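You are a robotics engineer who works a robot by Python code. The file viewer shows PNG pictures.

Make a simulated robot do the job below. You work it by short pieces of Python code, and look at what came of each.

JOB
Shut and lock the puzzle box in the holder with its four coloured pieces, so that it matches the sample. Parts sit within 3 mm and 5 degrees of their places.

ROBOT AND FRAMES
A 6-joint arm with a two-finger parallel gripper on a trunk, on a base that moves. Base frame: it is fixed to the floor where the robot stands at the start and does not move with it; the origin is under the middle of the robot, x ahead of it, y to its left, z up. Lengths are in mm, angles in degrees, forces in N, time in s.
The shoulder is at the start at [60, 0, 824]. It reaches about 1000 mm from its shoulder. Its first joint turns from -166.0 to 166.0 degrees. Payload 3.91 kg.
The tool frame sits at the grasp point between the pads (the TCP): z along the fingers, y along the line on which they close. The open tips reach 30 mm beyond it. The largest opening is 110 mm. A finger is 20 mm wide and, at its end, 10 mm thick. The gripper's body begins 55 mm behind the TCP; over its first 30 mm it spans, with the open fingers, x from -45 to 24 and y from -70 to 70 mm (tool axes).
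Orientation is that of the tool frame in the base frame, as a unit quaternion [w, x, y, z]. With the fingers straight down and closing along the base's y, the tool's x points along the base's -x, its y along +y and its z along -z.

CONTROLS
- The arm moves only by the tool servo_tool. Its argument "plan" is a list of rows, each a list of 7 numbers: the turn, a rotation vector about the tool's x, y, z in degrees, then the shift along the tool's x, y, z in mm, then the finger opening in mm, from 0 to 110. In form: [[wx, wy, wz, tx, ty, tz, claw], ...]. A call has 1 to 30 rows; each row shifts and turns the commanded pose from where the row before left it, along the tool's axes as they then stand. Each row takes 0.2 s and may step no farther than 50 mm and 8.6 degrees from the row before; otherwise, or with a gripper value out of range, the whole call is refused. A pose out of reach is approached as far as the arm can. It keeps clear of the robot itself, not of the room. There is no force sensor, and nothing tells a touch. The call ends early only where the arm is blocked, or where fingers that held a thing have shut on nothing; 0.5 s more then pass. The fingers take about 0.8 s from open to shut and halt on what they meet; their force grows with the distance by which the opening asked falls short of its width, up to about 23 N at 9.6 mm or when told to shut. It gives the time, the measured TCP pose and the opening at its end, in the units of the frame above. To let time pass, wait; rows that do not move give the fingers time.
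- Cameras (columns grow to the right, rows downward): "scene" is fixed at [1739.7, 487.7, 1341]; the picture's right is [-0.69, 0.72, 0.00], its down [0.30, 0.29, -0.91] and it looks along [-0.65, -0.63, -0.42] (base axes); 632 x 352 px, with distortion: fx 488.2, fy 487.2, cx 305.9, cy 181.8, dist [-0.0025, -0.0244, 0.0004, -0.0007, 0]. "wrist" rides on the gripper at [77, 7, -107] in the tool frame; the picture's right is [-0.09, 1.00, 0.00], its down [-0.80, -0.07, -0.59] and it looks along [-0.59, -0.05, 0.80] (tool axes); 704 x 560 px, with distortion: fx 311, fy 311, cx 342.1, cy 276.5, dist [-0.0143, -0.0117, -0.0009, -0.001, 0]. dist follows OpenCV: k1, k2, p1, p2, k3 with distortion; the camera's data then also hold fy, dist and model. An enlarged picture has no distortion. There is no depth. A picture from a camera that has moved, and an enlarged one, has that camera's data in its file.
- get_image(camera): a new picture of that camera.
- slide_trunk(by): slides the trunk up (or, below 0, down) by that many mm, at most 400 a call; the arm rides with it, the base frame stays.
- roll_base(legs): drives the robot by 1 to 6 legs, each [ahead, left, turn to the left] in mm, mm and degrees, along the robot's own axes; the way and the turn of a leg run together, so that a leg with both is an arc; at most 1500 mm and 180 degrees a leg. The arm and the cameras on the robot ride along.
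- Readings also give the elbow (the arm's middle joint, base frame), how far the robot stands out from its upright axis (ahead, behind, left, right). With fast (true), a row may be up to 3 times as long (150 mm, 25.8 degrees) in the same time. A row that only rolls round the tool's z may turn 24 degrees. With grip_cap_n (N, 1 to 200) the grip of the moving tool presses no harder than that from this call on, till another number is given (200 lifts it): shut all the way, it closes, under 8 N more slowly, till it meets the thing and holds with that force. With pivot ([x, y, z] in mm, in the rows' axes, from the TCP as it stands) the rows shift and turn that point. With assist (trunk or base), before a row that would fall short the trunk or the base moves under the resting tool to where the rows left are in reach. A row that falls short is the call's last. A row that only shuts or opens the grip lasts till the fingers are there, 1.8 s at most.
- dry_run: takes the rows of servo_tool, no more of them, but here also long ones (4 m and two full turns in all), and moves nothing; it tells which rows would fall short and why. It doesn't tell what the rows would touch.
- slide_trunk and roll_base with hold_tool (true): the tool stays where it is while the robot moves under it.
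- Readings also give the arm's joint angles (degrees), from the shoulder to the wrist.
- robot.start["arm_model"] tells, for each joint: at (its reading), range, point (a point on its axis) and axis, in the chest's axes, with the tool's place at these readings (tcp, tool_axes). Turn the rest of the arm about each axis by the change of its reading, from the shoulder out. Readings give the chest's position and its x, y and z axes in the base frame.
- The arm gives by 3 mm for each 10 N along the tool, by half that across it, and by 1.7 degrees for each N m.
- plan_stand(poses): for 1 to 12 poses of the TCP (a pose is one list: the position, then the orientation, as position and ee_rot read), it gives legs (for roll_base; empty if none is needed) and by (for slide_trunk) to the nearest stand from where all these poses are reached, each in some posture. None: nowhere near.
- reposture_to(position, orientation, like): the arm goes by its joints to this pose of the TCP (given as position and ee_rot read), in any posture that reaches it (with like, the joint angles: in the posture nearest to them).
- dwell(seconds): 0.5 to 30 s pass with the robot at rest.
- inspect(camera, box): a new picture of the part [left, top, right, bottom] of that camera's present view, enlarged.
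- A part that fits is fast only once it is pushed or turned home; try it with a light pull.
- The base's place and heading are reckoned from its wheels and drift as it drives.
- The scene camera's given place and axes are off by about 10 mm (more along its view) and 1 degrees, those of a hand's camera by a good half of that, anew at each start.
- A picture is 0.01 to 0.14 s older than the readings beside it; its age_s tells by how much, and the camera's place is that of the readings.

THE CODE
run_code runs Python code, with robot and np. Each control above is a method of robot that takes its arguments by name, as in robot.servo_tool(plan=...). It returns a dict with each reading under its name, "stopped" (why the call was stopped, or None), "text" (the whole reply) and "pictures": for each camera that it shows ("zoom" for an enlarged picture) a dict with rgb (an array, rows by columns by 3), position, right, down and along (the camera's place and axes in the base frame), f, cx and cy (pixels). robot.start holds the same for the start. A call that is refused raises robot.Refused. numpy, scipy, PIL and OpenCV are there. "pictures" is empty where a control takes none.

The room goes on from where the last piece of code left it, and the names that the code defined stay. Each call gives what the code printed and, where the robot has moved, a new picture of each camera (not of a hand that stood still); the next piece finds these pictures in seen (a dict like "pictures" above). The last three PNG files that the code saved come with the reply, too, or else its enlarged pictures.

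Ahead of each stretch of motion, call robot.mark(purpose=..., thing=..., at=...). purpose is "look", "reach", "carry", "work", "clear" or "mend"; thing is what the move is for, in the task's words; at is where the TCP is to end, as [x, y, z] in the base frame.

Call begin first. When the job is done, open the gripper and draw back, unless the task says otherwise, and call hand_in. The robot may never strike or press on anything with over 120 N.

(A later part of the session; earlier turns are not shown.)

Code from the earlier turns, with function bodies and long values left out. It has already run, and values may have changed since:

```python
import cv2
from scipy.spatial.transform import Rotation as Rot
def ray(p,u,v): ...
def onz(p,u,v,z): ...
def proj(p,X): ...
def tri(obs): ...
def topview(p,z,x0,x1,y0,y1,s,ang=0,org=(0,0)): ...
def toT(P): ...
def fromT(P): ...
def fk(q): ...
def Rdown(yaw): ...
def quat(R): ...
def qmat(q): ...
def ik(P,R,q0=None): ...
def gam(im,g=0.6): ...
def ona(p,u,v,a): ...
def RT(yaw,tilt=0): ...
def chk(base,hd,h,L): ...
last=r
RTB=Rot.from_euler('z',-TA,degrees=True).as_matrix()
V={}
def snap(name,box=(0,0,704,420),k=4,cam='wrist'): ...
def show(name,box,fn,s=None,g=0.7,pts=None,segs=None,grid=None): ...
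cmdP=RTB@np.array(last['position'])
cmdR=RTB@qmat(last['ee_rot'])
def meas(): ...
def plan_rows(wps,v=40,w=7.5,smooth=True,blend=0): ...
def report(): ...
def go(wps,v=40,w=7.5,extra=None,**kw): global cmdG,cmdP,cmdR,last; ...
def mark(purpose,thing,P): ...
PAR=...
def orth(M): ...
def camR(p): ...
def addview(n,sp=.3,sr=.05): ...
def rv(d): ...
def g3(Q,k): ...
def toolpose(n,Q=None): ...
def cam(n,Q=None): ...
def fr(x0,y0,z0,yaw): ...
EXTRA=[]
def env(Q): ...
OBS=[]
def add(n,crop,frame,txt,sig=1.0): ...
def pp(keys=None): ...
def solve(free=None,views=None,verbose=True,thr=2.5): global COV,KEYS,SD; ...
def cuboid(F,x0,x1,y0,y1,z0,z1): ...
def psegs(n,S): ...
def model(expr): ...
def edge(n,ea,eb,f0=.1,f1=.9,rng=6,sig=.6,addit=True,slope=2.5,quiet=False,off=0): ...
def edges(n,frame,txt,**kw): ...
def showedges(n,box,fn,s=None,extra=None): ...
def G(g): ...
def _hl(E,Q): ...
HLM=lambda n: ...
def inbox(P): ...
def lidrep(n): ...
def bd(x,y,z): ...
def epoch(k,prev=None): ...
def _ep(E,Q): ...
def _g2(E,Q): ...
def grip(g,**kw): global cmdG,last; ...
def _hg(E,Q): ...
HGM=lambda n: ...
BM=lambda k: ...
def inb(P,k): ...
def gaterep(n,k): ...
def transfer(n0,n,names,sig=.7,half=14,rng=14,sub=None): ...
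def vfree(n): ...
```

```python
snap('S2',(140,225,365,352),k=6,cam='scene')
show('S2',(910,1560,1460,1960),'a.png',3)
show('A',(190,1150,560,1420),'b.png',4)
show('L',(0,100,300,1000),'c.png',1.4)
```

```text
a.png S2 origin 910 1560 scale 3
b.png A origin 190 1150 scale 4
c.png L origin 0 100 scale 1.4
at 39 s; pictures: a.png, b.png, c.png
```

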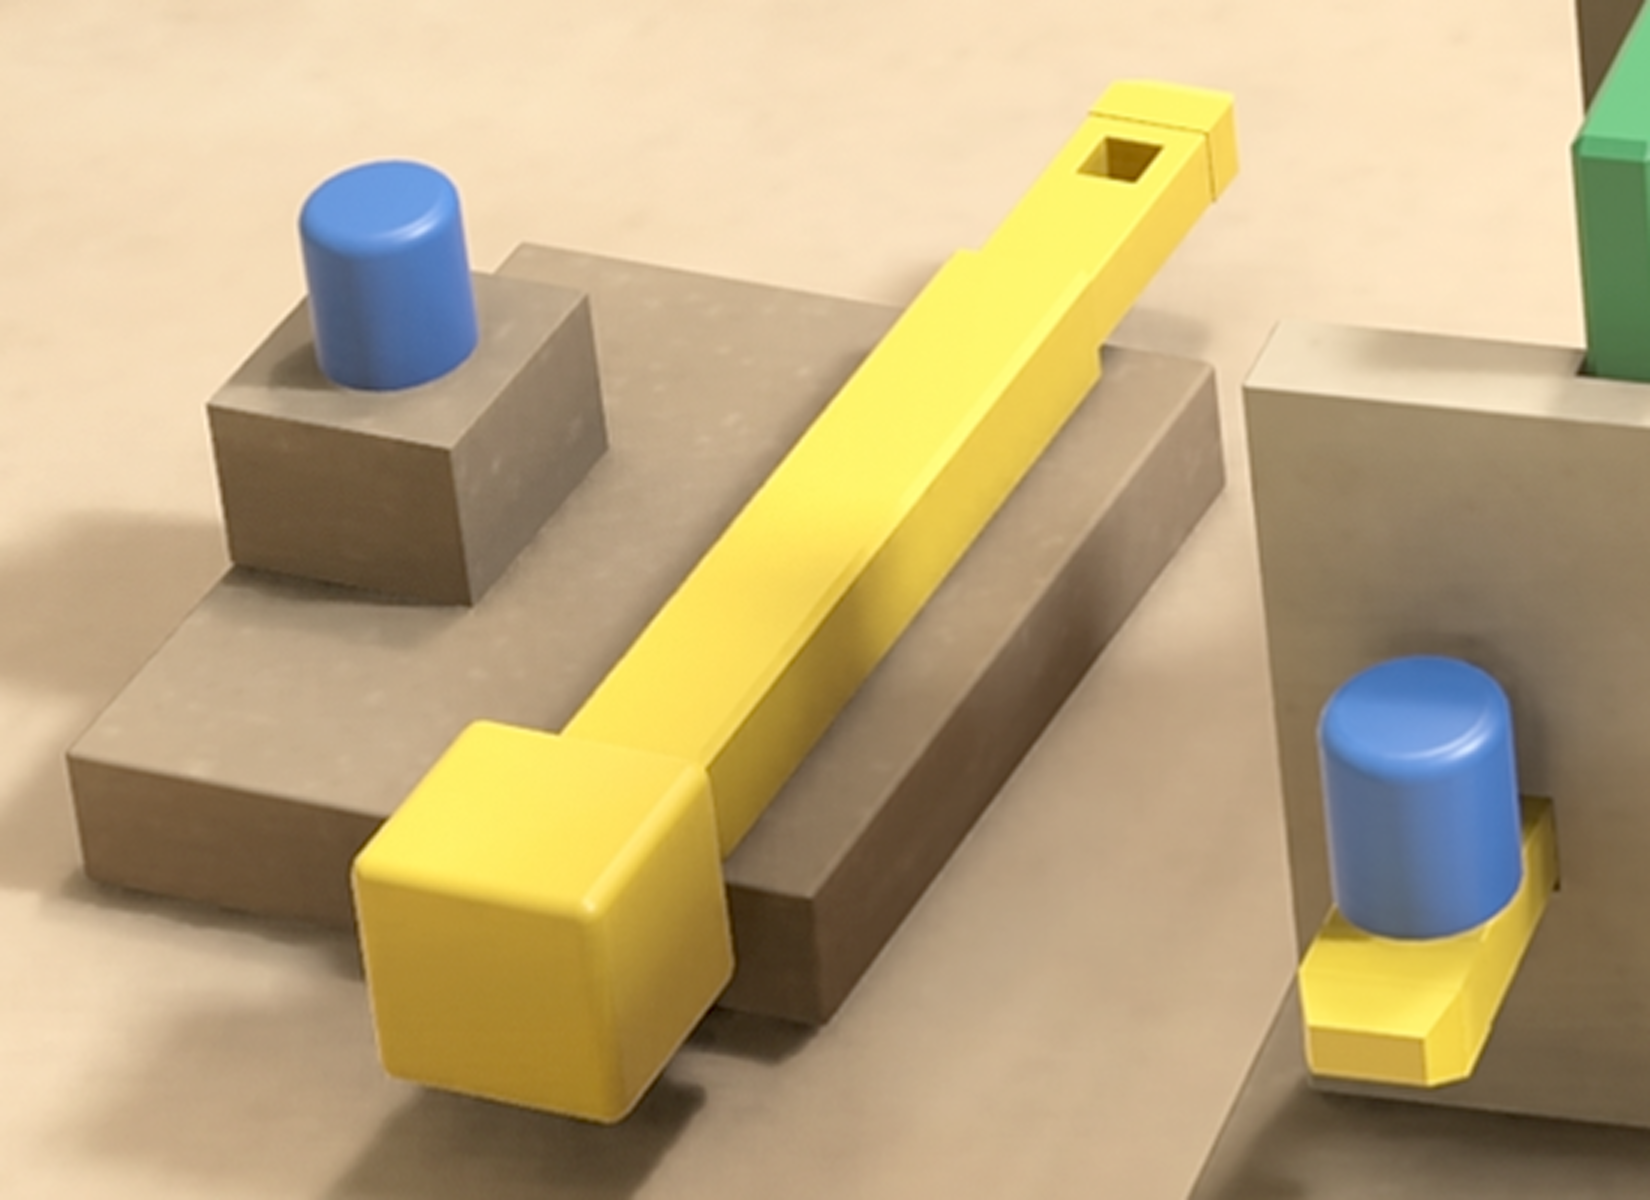

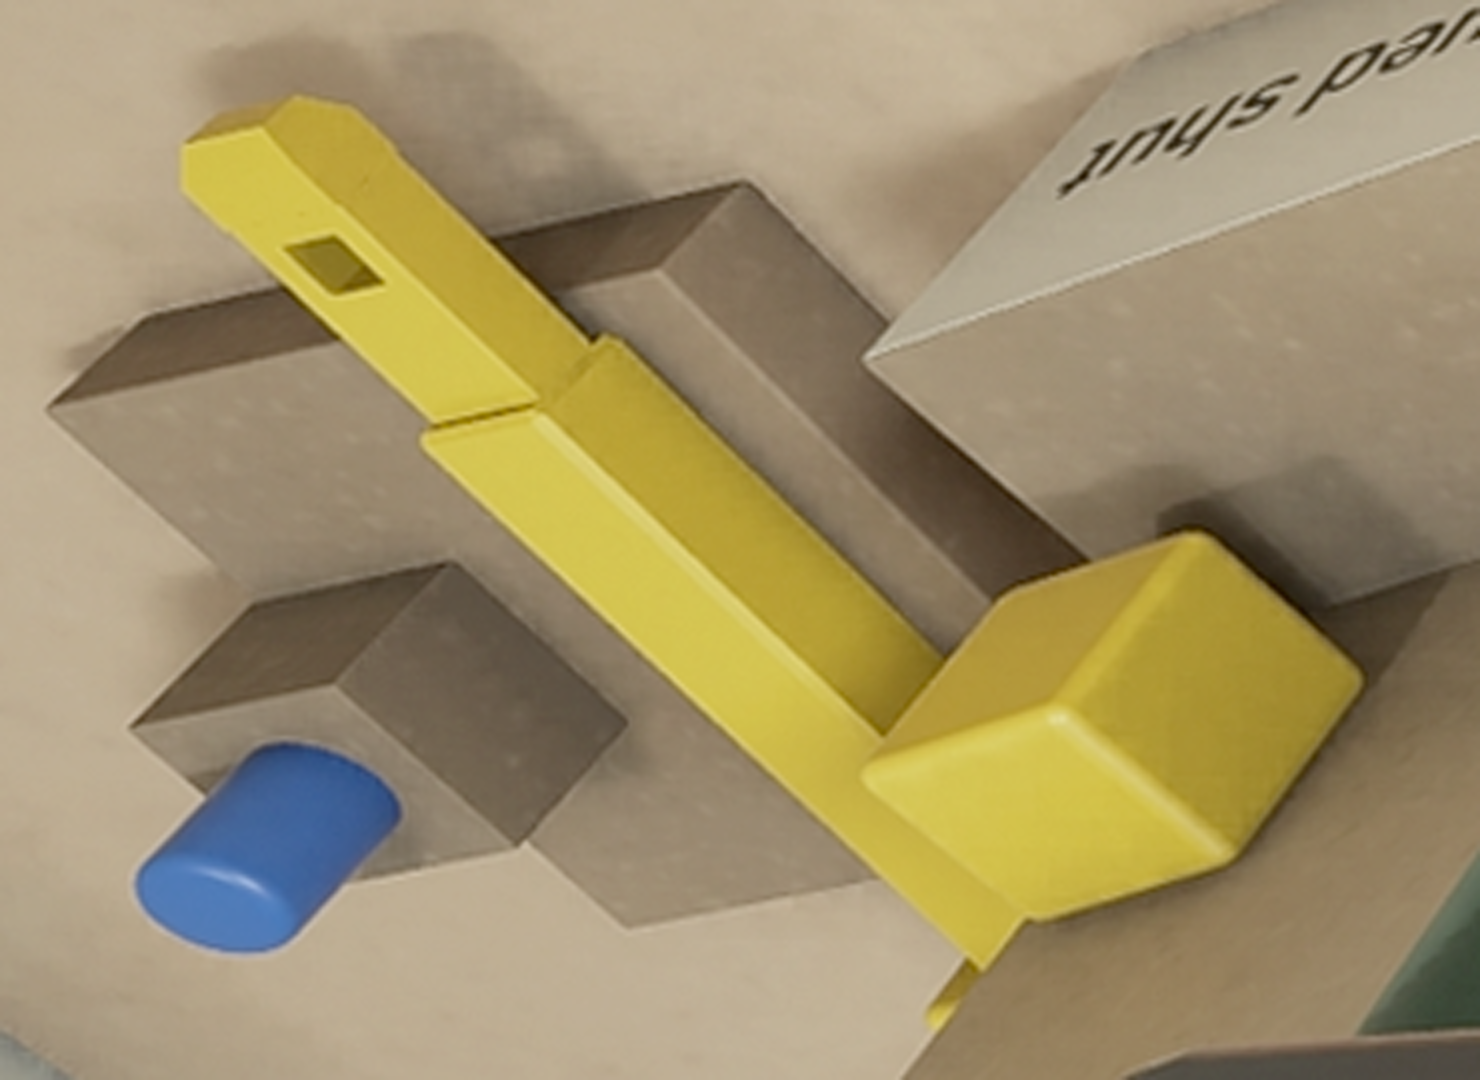

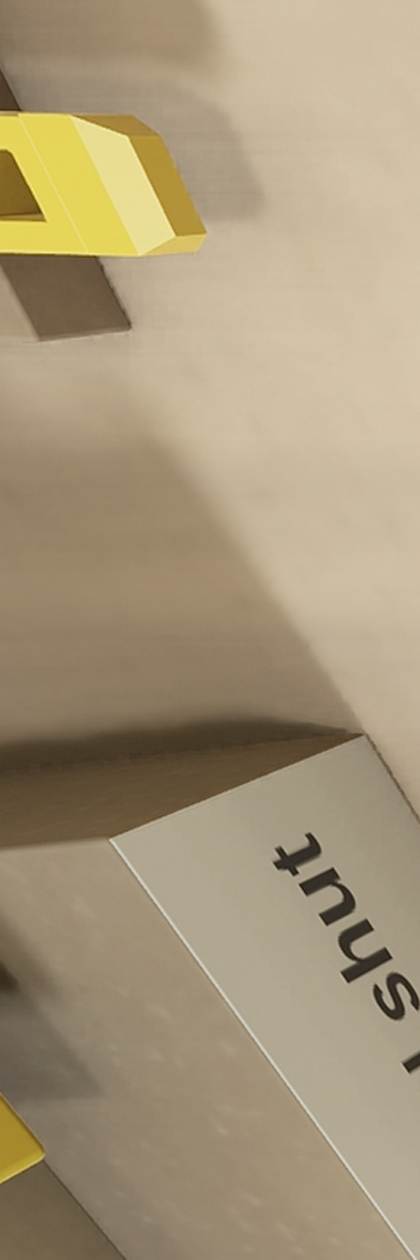

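```python
new=dict(ya=1060,yb=-895,yz=800,yyaw=-5,y1=89,w1=8,h1=7,w2=7,h2=4.5,y3=130,y4=135,w4=5,h4=3,y5=115,q=3.5,yh=22,wh=11,hh=11,
 px=1010,py=-905,pyaw=-5,pl=45,pw=38,ph=14,k0=0,k1=-25,ks=13,kh=32,sx=1060,sy=-850,sh=40,syaw=92,pdx=990,pdy=-860)
PAR.update(new)
def _y(E,Q):
    E['BAR']=fr(Q['ya'],Q['yb'],Q['yz'],Q['yyaw']);E['PTR']=fr(Q['px'],Q['py'],Q['zt'],Q['pyaw']);E['SAMP']=fr(Q['sx'],Q['sy'],Q['zt']+Q['sh'],Q['syaw'])
EXTRA.append(_y)
add('S2',(910,1560,3),'PTR','pl,-pw,ph:66,753;pl,pw,ph:811,897;-pl,pw,ph:1213,362;-pl,-pw,ph:521,241;pl,pw,0:824,1027;pl,-pw,0:86,880;-pl,pw,0:1226,484;k0+ks,k1-ks,kh:206,404;k0+ks,k1+ks,kh:452,450;k0-ks,k1+ks,kh:588,293;k0+ks,k1+ks,ph:472,606;k0-ks,k1+ks,ph:609,446;k0+ks,k1-ks,ph:232,566')
add('S2',(910,1560,3),'BAR','-y5-q,-q,h2:1109,137;-y5-q,q,h2:1165,145;-y5+q,q,h2:1137,183;-y5+q,-q,h2:1076,175;-y3,-w2,h2:1113,82;-y3,w2,h2:1231,97;-y3,w2,-h2:1240,172')
add('S2',(910,1560,3),'BAR','-y1,-w1,h1:957,251;-y1,w1,-h1:1102,374;0,-wh,hh:476,718;0,wh,hh:708,760;yh,-wh,hh:350,865;yh,wh,hh:590,912;yh,-wh,-hh:384,1077;yh,wh,-hh:620,1128;0,wh,-hh:737,970',1.7)
add('A',(190,1150,4),'PTR','-pl,-pw,ph:46,410;-pl,pw,ph:657,268;pl,-pw,ph:631,929;-pl,pw,0:746,178;-pl,-pw,0:148,313;k0-ks,k1-ks,kh:129,726;k0-ks,k1+ks,kh:335,683;k0+ks,k1+ks,kh:520,846;k0-ks,k1+ks,ph:452,561;k0+ks,k1+ks,ph:628,721',.8)
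add('A',(190,1150,4),'BAR','-y5-q,-q,h2:282,246;-y5-q,q,h2:333,234;-y5+q,q,h2:386,283;-y5+q,-q,h2:335,296;-y1,-w1,h1:417,434;-y1,w1,h1:542,406;-y1,w1,-h1:610,332;-y4,-w4,h4:183,147;-y4,w4,h4:262,128;-y4,w4,-h4:298,94;-y3,-w2,h2:181,187;-y3,w2,-h2:353,108',.8)
add('L',(0,100,1.4),'BAR','-y3,-w2,h2:72,117;-y3,w2,h2:138,256;-y4,-w4,h4:129,136;-y4,w4,h4:175,237;-y4,w4,-h4:208,234;-y4,-w4,-h4:160,137;-y5-q,-q,h2:11,150;-y5-q,q,h2:47,221')
add('L',(0,100,1.4),'PTR','-pl,pw,ph:37,340;-pl,pw,0:132,328',1.5)
add('S',(1280,1400,1.6),'SAMP','0,-W,H:72,462;0,-w,H:91,426;L,-W,H:1113,568;L,W,H:1190,210;0,W,H:258,128;0,w,H:241,158;L,-W,0:1107,950;0,-W,0:105,835',1.2)
add('A',(200,950,1.5),'SAMP','0,W,H:287,750;0,w,H:318,776',1.2)
add('A',(190,1150,4),'PT','pdx,pdy,zt+sh:863,357;pdx,pdy,zt:1147,52',1.5);add('L',(0,100,1.4),'PT','pdx,pdy,zt+sh:110,838;pdx,pdy,zt:366,733',2)
solve(free=list(new),views=['S2','A','L','S'],verbose=False)
solve(thr=3);pp(' '.join(new)+' zt')
print('pin',model('PTR(k0,k1,kh)'),'head',model('BAR(yh/2,0,0)'),'sample corners',model('[SAMP(0,W,H),SAMP(0,-W,H),SAMP(17,W+22,41)]'))
show('S2',(1200,1400,2200,2112),'a.png',1.4)
```

```text
A rms 0.8; B rms 0.74; C rms 0.72; D rms 0.92; E rms 0.57; G rms 0.93; H rms 0.77; I rms 0.81; L rms 0.71; M rms 0.74; S rms 0.8; S2 rms 0.58; SB rms 0.64; SC rms 0.46; SE rms 0.43; SF rms 0.34; SG rms 0.23; SI rms 0.44; SL rms 0.25; cost 223.7
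   B LID(-ll,lw-lc,-lt+lc) [-3.76 -0.61]
   B TRAY(tl,-tw,tt) [-1.69  3.12]
   D TRAY(-tl,-tw,tt) [-4.2   0.74]
   I PT(f2x,f2y,scz2) [1.27 3.46]
   L BOXI(kx0,-W,kz1) [3.37 0.59]
   S BOX(hx1,W,hz0) [-0.18  3.52]
ya=1066.29±0.78, yb=-904.55±0.70, yz=802.33±0.79, yyaw=-7.72±0.14, y1=90.02±0.48, w1=7.95±0.22, h1=5.88±0.21, w2=6.91±0.08, h2=4.43±0.12, y3=124.87±0.46, y4=128.83±0.48, w4=5.01±0.06, h4=2.53±0.10, y5=112.00±0.45, q=3.53±0.06, yh=22.87±0.47, wh=12.46±0.21, hh=12.54±0.23, px=1012.89±0.63, py=-920.61±0.64, pyaw=-7.66±0.13, pl=44.92±0.13, pw=40.72±0.12, ph=15.70±0.15, k0=-0.26±0.17, k1=-27.27±0.17, ks=13.82±0.08, kh=35.22±0.21, sx=1071.41±0.67, sy=-813.72±0.64, sh=49.73±0.23, syaw=88.51±0.13, pdx=976.81±0.59, pdy=-819.11±0.56, zt=779.52±0.79
pin (1009.0055374487931, -947.6020559194163, 814.7466011938824) head (1077.6238479894325, -906.0876047424707, 802.3343841633829) sample corners [(1021.5270082763836, -812.425434889629, 903.9858767902281), (1121.2850449076532, -815.0135663567354, 903.9858767902281), (999.9753097628409, -794.8605753347861, 870.2539873376054)]
a.png S2 origin 1200 1400 scale 1.4
at 39 s; pictures: a.png
```

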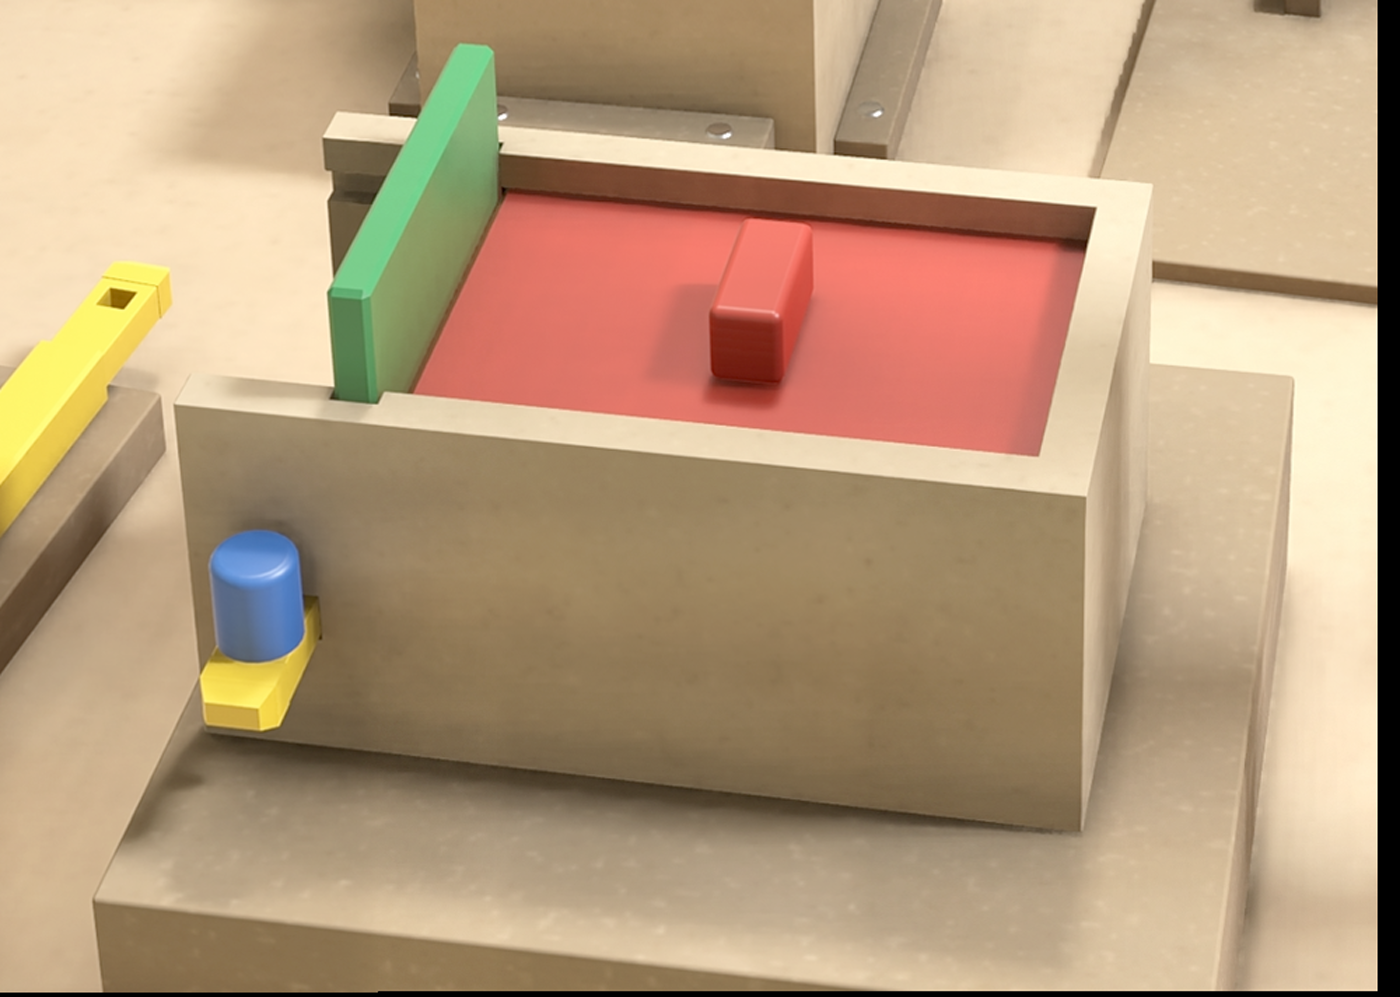

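```python
CH=RTB@np.array(last['chest position']);CR=RTB@np.array(last['chest axes']).T;print(CH)
def ikT(P,R,up=0,q0=None): return ik(CR.T@(np.array(P)-CH-[0,0,up]),CR.T@R,q0 or [20,50,0,40,0,80,-30])
head=np.array(model('BAR(yh/2,0,0)'))
for up in (100,150,190):
  for tilt in (17,19,21,23):
    R=RT(PAR['yyaw'],-tilt);P=head-24*R[:,2]
    print(up,tilt,P,*ikT(P,R,up))
pin=np.array(model('PTR(k0,k1,kh+12)'))
for yaw,tilt in ((-43,12),(-43,15),(-8,17),(-8,20),(-25,15)):
    R=RT(yaw,-tilt);P=pin-24*R[:,2];print('pin',yaw,tilt,*ikT(P,R,170))
snap('SN2',(225,100,330,158),k=6,cam='scene')
show('SN2',(1380,660,1900,940),'a.png',3,pts=proj(cam('SN2'),model("[TOOL('N',80,2.5,-104),TOOL('N',92,-20,-97),TOOL('N',92,25,-97),TOOL('N',0,0,-136)]")))
```

```text
[ 347.13 -367.95  824.5 ]
100 17 [1070.67 -905.14  825.29] [ 20.18  89.65   0.   -15.93   7.77  91.07 -26.64] 0.2
100 19 [1069.88 -905.04  825.03] [ 20.45  83.02   0.    -1.36   8.84  81.51 -28.11] 0.0
100 21 [1069.1  -904.93  824.74] [ 20.73  80.28  -0.     4.75  10.01  76.48 -29.14] 0.0
100 23 [1068.33 -904.83  824.43] [ 21.01  78.26   0.     9.33  11.27  72.28 -30.19] 0.0
150 17 [1070.67 -905.14  825.29] [ 20.18  87.82  -0.    -4.11   7.86  81.21 -28.01] 0.0
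150 19 [1069.88 -905.04  825.03] [ 20.46  84.66  -0.     2.95   9.03  75.64 -29.06] 0.0
150 21 [1069.1  -904.93  824.74] [ 20.73  82.48   0.     7.87  10.29  71.24 -30.12] 0.0
150 23 [1068.33 -904.83  824.43] [ 21.02  80.77  -0.    11.82  11.64  67.38 -31.26] 0.0
190 17 [1070.67 -905.14  825.29] [ 20.19  89.9   -0.    -2.35   7.96  77.41 -28.55] 0.0
190 19 [1069.88 -905.04  825.03] [ 20.46  87.08   0.     3.99   9.19  72.22 -29.64] 0.0
190 21 [1069.1  -904.93  824.74] [ 20.74  85.07   0.     8.6   10.51  67.98 -30.77] 0.0
190 23 [1068.33 -904.83  824.43] [ 21.03  83.46   0.    12.36  11.94  64.22 -31.99] 0.0
pin -43 12 [22.82 81.31 -0.   10.13 -1.11 76.57  4.96] 0.0
pin -43 15 [22.74 78.24 -0.   17.26 -1.43 69.51  5.21] 0.0
pin -8 17 [ 25.7   79.27  -0.    13.39   9.52  73.14 -34.7 ] 0.0
pin -8 20 [ 26.2   77.24   0.    18.02  11.67  68.25 -36.34] 0.0
pin -25 15 [ 24.14  78.81  -0.    15.07   3.84  71.58 -15.26] 0.0
a.png SN2 origin 1380 660 scale 3
at 39 s; pictures: a.png
```

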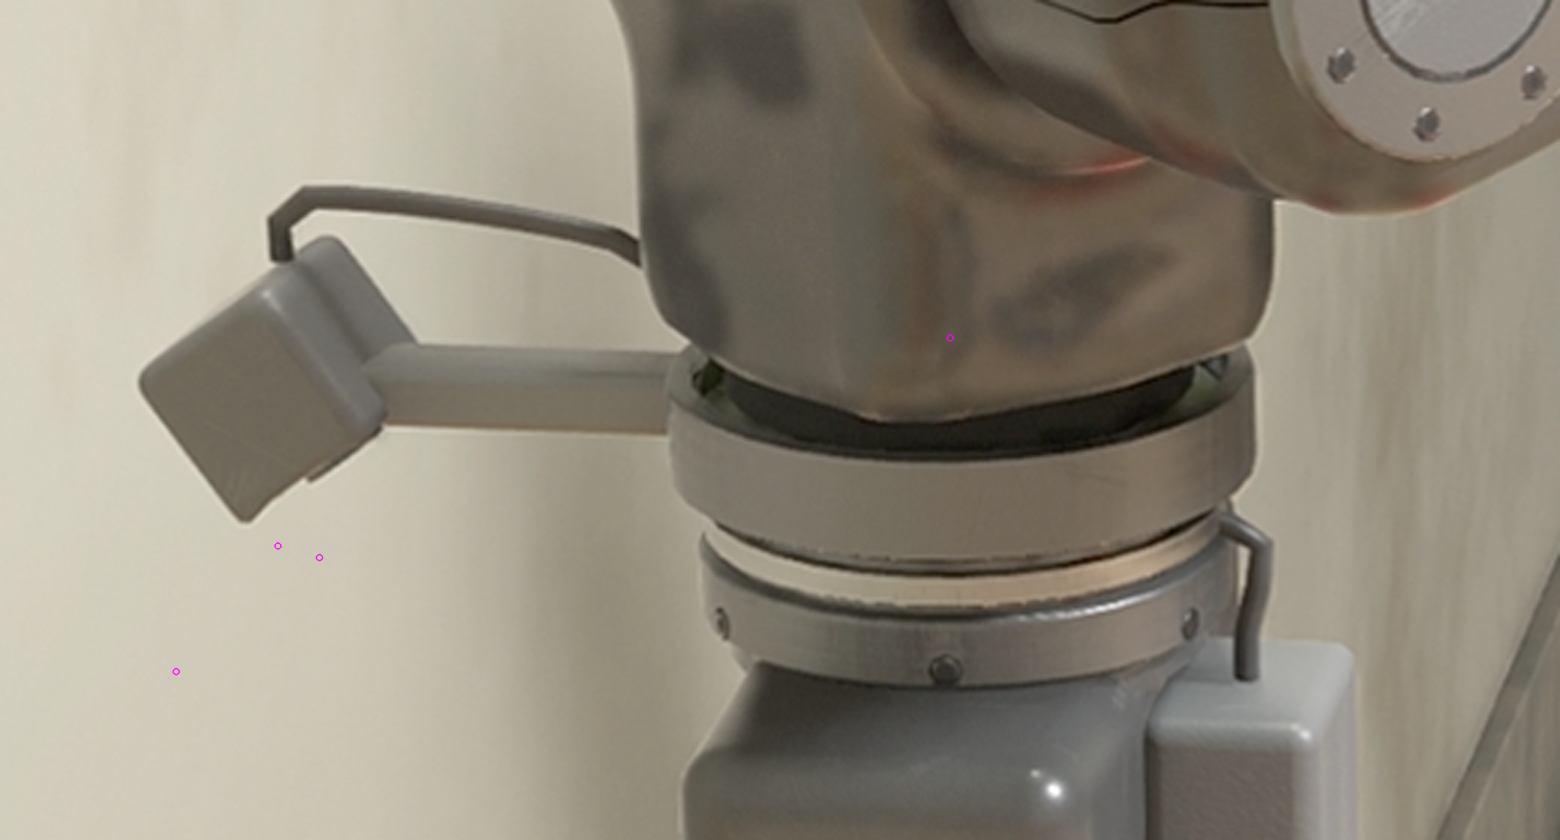

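```python
c=cam('L')
show('L',(1700,700,2816,1480),'a.png',1.2,g=.45)
for z in (620,645):
    for uv in [(487*4,248*4),(630*4,266*4),(466*4,340*4)]:
        P=onz(c,*uv,z);print(z,P,CR.T@(P-CH))
print('edge',onz(c,484*4,245*4,779.5),onz(c,466*4,340*4,779.5))
```

```text
a.png L origin 1700 700 scale 1.2
620 [ 512.68 -569.68  620.  ] [ 213.24 -150.84 -204.21]
620 [ 258.08 -503.12  620.  ] [ -49.9  -154.13 -204.4 ]
620 [ 519.59 -340.87  620.  ] [ 159.27   71.63 -204.45]
645 [ 524.47 -586.58  645.  ] [ 229.07 -163.99 -179.18]
645 [ 284.15 -523.76  645.  ] [ -19.31 -167.09 -179.36]
645 [ 530.99 -370.61  645.  ] [ 178.13   46.   -179.41]
edge [ 591.7  -681.74  779.5 ] [ 592.33 -530.59  779.5 ]
at 39 s; pictures: a.png
```

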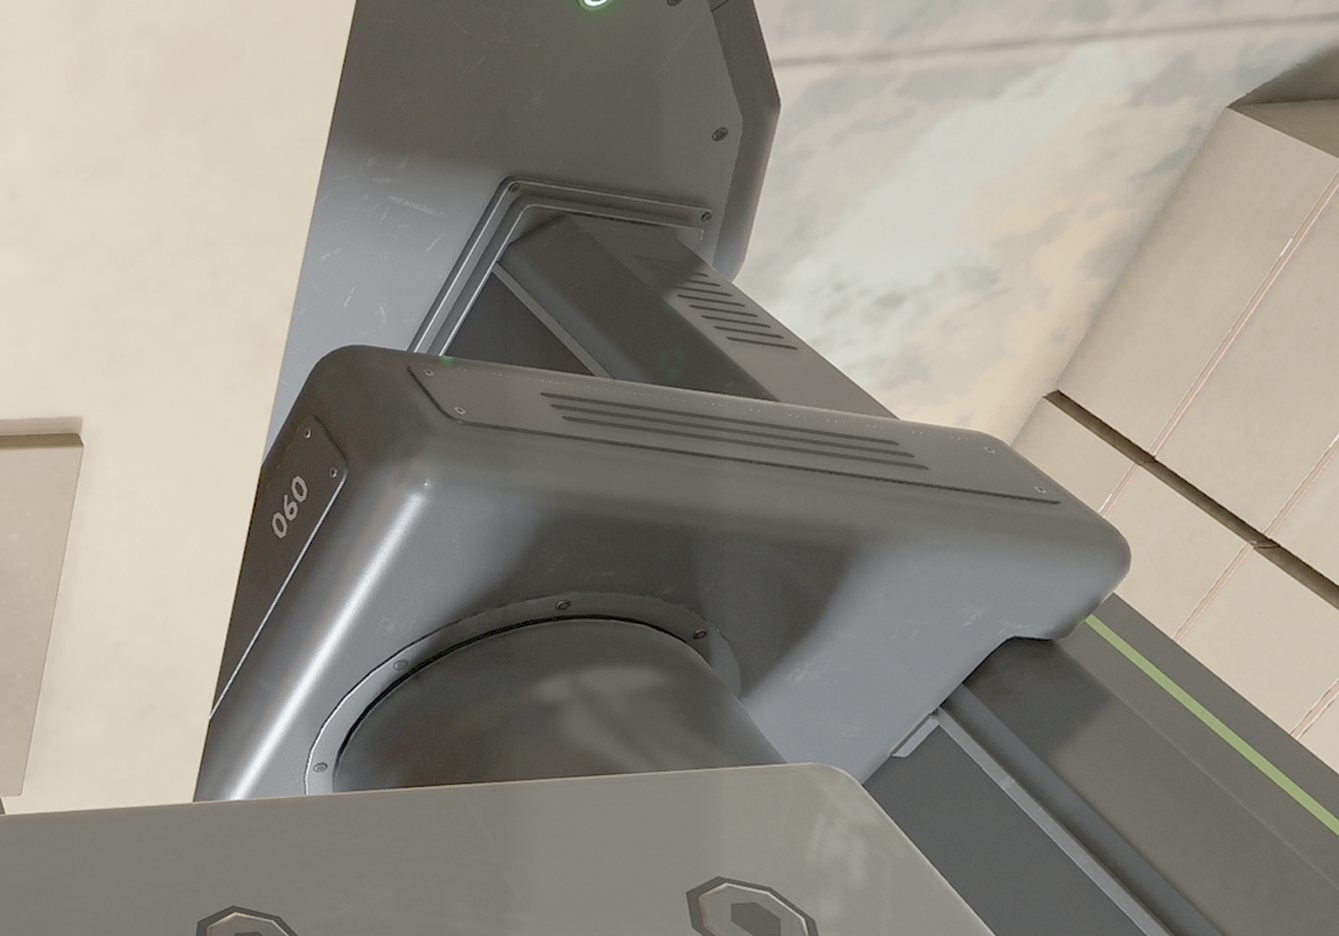

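```python
f=lambda x,y:(1700+x/1.2,700+y/1.2)
for z in (630,644.5):
    ring=np.array([CR.T@(onz(c,*f(*uv),z)-CH) for uv in [(320,767),(402,665),(562,605),(700,633)]])
    A=np.c_[2*ring[:,:2],np.ones(4)];s=np.linalg.lstsq(A,(ring[:,:2]**2).sum(1),rcond=None)[0]
    print(z,'ring centre',s[:2],'r',np.sqrt(s[2]+s[0]**2+s[1]**2))
    for dz,uv in [(8,(425,485)),(8,(240,790)),(35,(345,475)),(35,(210,718)),(35,(460,424)),(35,(1050,502))]:
        print('  ',uv,CR.T@(onz(c,*f(*uv),z-dz)-CH))
show('E',(1700,0,2560,500),'a.png',1.7,g=.45)
```

```text
630 ring centre [43.5  15.03] r 80.97540585545971
   (425, 485) [ 142.58 -103.76 -202.3 ]
   (240, 790) [ 142.54   65.46 -202.45]
   (345, 475) [ 154.48  -86.44 -229.31]
   (210, 718) [ 153.59   49.89 -229.43]
   (460, 424) [ 121.87 -116.01 -229.31]
   (1050, 502) [-128.67 -116.58 -229.49]
644.5 ring centre [58.54  1.71] r 78.28051739276266
   (425, 485) [ 154.11 -112.96 -187.78]
   (240, 790) [ 154.07   50.73 -187.93]
   (345, 475) [ 164.98  -95.65 -214.79]
   (210, 718) [ 164.12   36.49 -214.91]
   (460, 424) [ 133.38 -124.3  -214.79]
   (1050, 502) [-109.45 -124.86 -214.97]
a.png E origin 1700 0 scale 1.7
at 39 s; pictures: a.png
```

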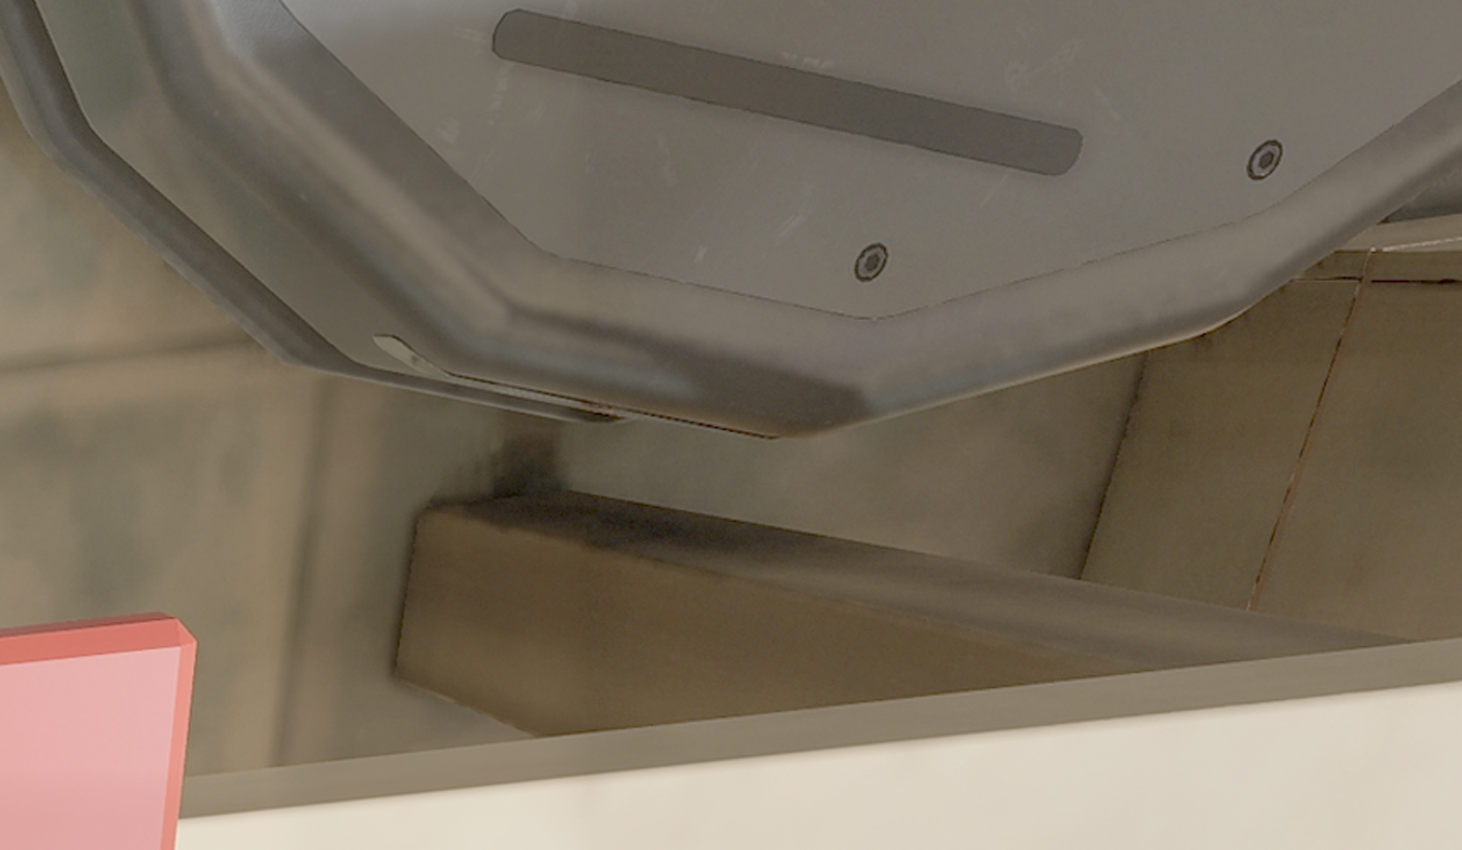

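```python
mark('clear','green gate',cmdP+[0,0,165])
grip(30)
last=robot.slide_trunk(by=165)
cmdP=cmdP+[0,0,165];report()
CH=RTB@np.array(last['chest position'])
for tilt in (19,20,21,22):
    R=RT(PAR['yyaw'],-tilt);P=head-24*R[:,2]+[2,0,0]
    rows,_=plan_rows([(P+[-40,5,70],R,None),(P+[-8,1,25],R,None),(P,R,None)],v=45,w=8.4)
    print(tilt,len(rows),robot.dry_run(plan=rows)['text'])
snap('O',(0,0,520,370));addview('O',.9,.1)
```

```text
t 40.0 meas [ 729.77 -790.67  881.9 ] meas-cmd [-1.36  1.04  0.5 ] rot err [ 0.1   0.05 -0.34] gap 30.2 q [29.0, 30.8, 0.0, 72.4, 0.1, 76.9, -133.7] chest z 824.4  
t 42.6 meas [ 729.1  -789.71 1046.9 ] meas-cmd [-2.03  2.    0.5 ] rot err [ 0.1   0.05 -0.34] gap 30.2 q [28.9, 30.8, 0.0, 72.5, 0.1, 76.8, -133.7] chest z 988.2  
19 15 every row is in reach
20 15 every row is in reach
21 15 every row is in reach
22 15 every row is in reach
at 43 s; pictures: scene, wrist, 253_zoom.png, 254_zoom.png, 255_zoom.png
```

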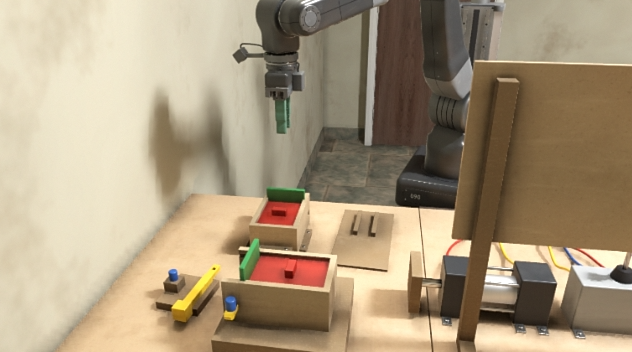

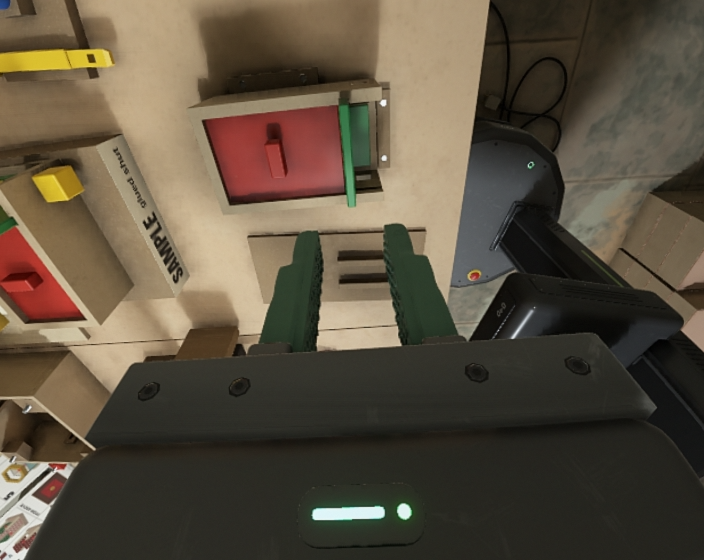

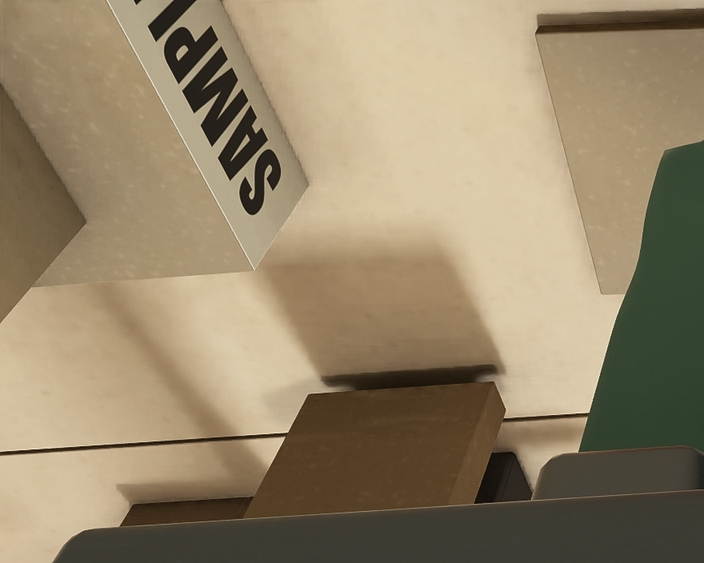

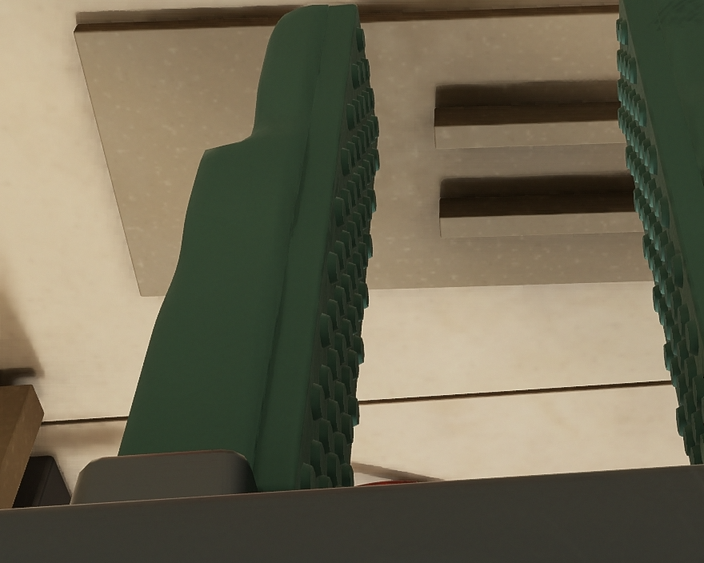

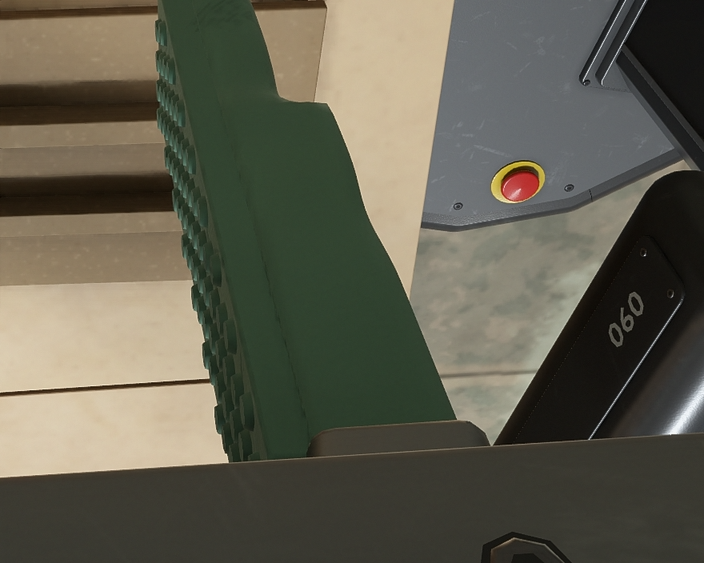

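```python
RY=RT(PAR['yyaw'],-21);PY=head-24*RY[:,2]
mark('reach','yellow bar',PY)
go([(PY+[-150,25,125],Rot.from_euler('z',22,degrees=True).as_matrix()@RT(PAR['yyaw'],-16),40),(PY+[-72,10,62],RY,42)],v=40,w=8.2)
snap('P',(60,0,640,370));addview('P',1.2,.15)
snap('SP',(140,225,275,335),k=6,cam='scene')
def BARM(F='BAR'): return f'cuboid({F},0,yh,-wh,wh,-hh,hh)+cuboid({F},-y1,0,-w1,w1,-h1,h1)+cuboid({F},-y3,-y1,-w2,w2,-h2,h2)+cuboid({F},-y4,-y4,-w4,w4,-h4,h4)+cuboid({F},-y5-q,-y5+q,-q,q,h2,h2)'
PTRM='cuboid(PTR,-pl,pl,-pw,pw,0,ph)+cuboid(PTR,k0-ks,k0+ks,k1-ks,k1+ks,ph,kh)'
show('P',(700,0,2000,1300),'a.png',.9,segs=psegs('P',model(BARM()+'+'+PTRM)))
```

```text
t 45.9 meas [ 997.44 -894.47  887.5 ] meas-cmd [0.34 0.46 0.76] rot err [ 0.09 -0.03  0.16] gap 41.0 q [23.6, 66.4, 0.0, 33.8, 12.2, 62.0, -35.4] chest z 990.0  
a.png P origin 700 0 scale 0.9
at 46 s; pictures: scene, wrist, a.png
```

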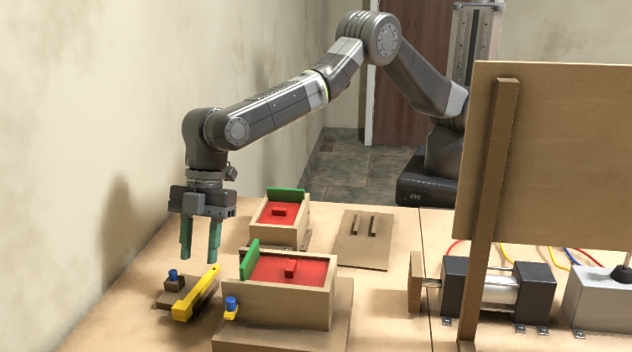

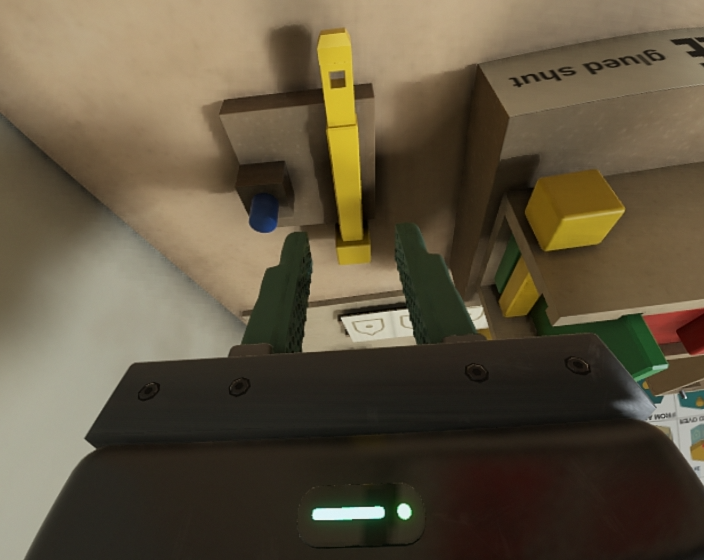

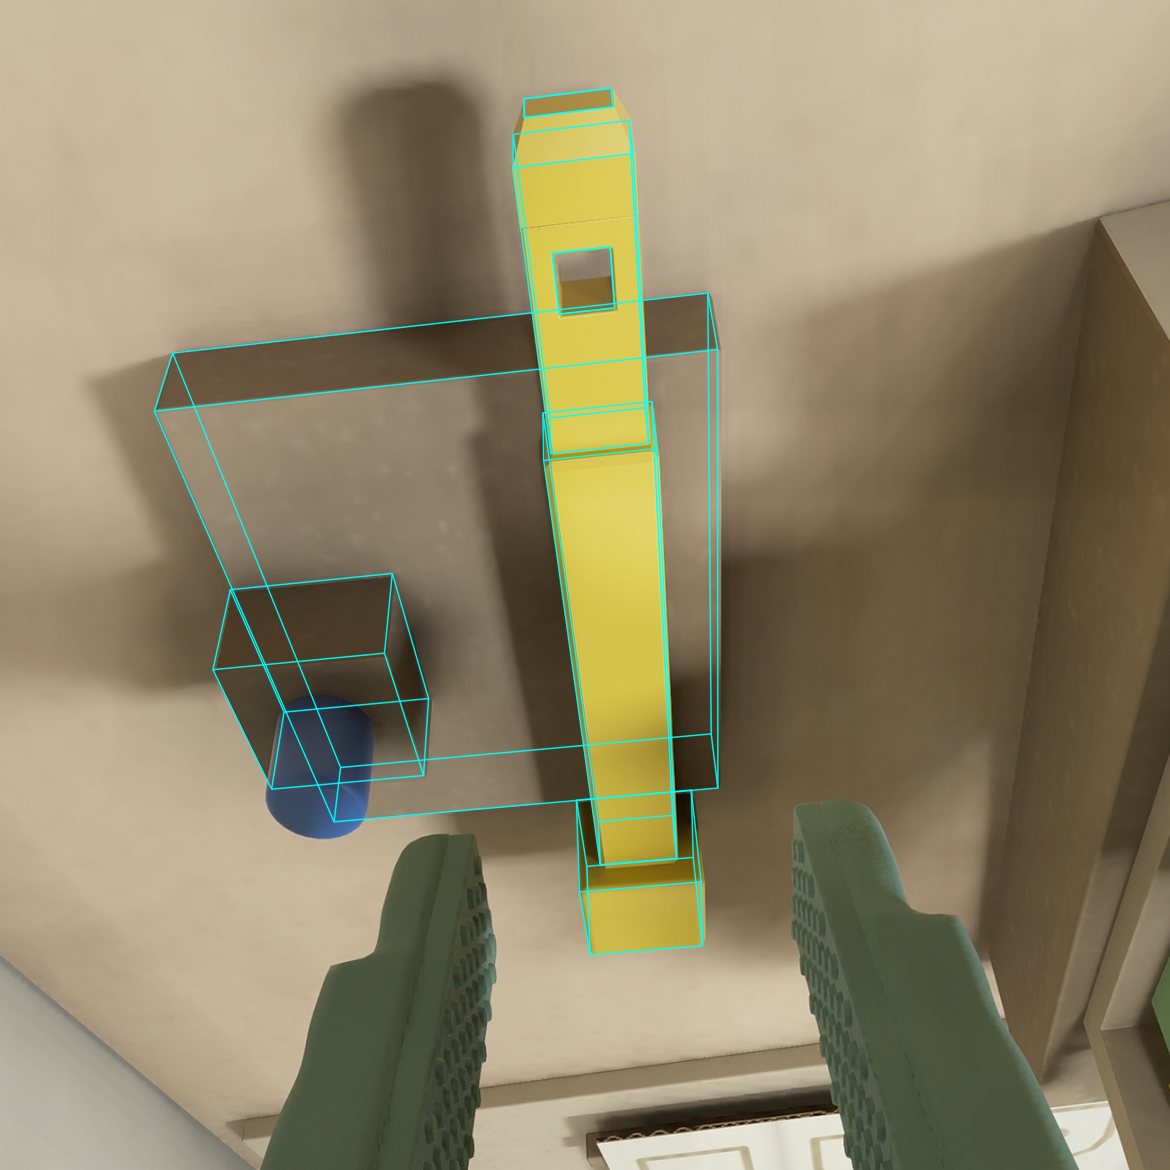

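```python
show('P',(1200,70,1560,560),'a.png',2.6)
show('P',(940,720,1540,1090),'b.png',2.6,g=.55)
show('O',(0,0,520,360),'c.png',2.8)
```

```text
a.png P origin 1200 70 scale 2.6
b.png P origin 940 720 scale 2.6
c.png O origin 0 0 scale 2.8
at 46 s; pictures: a.png, b.png, c.png
```

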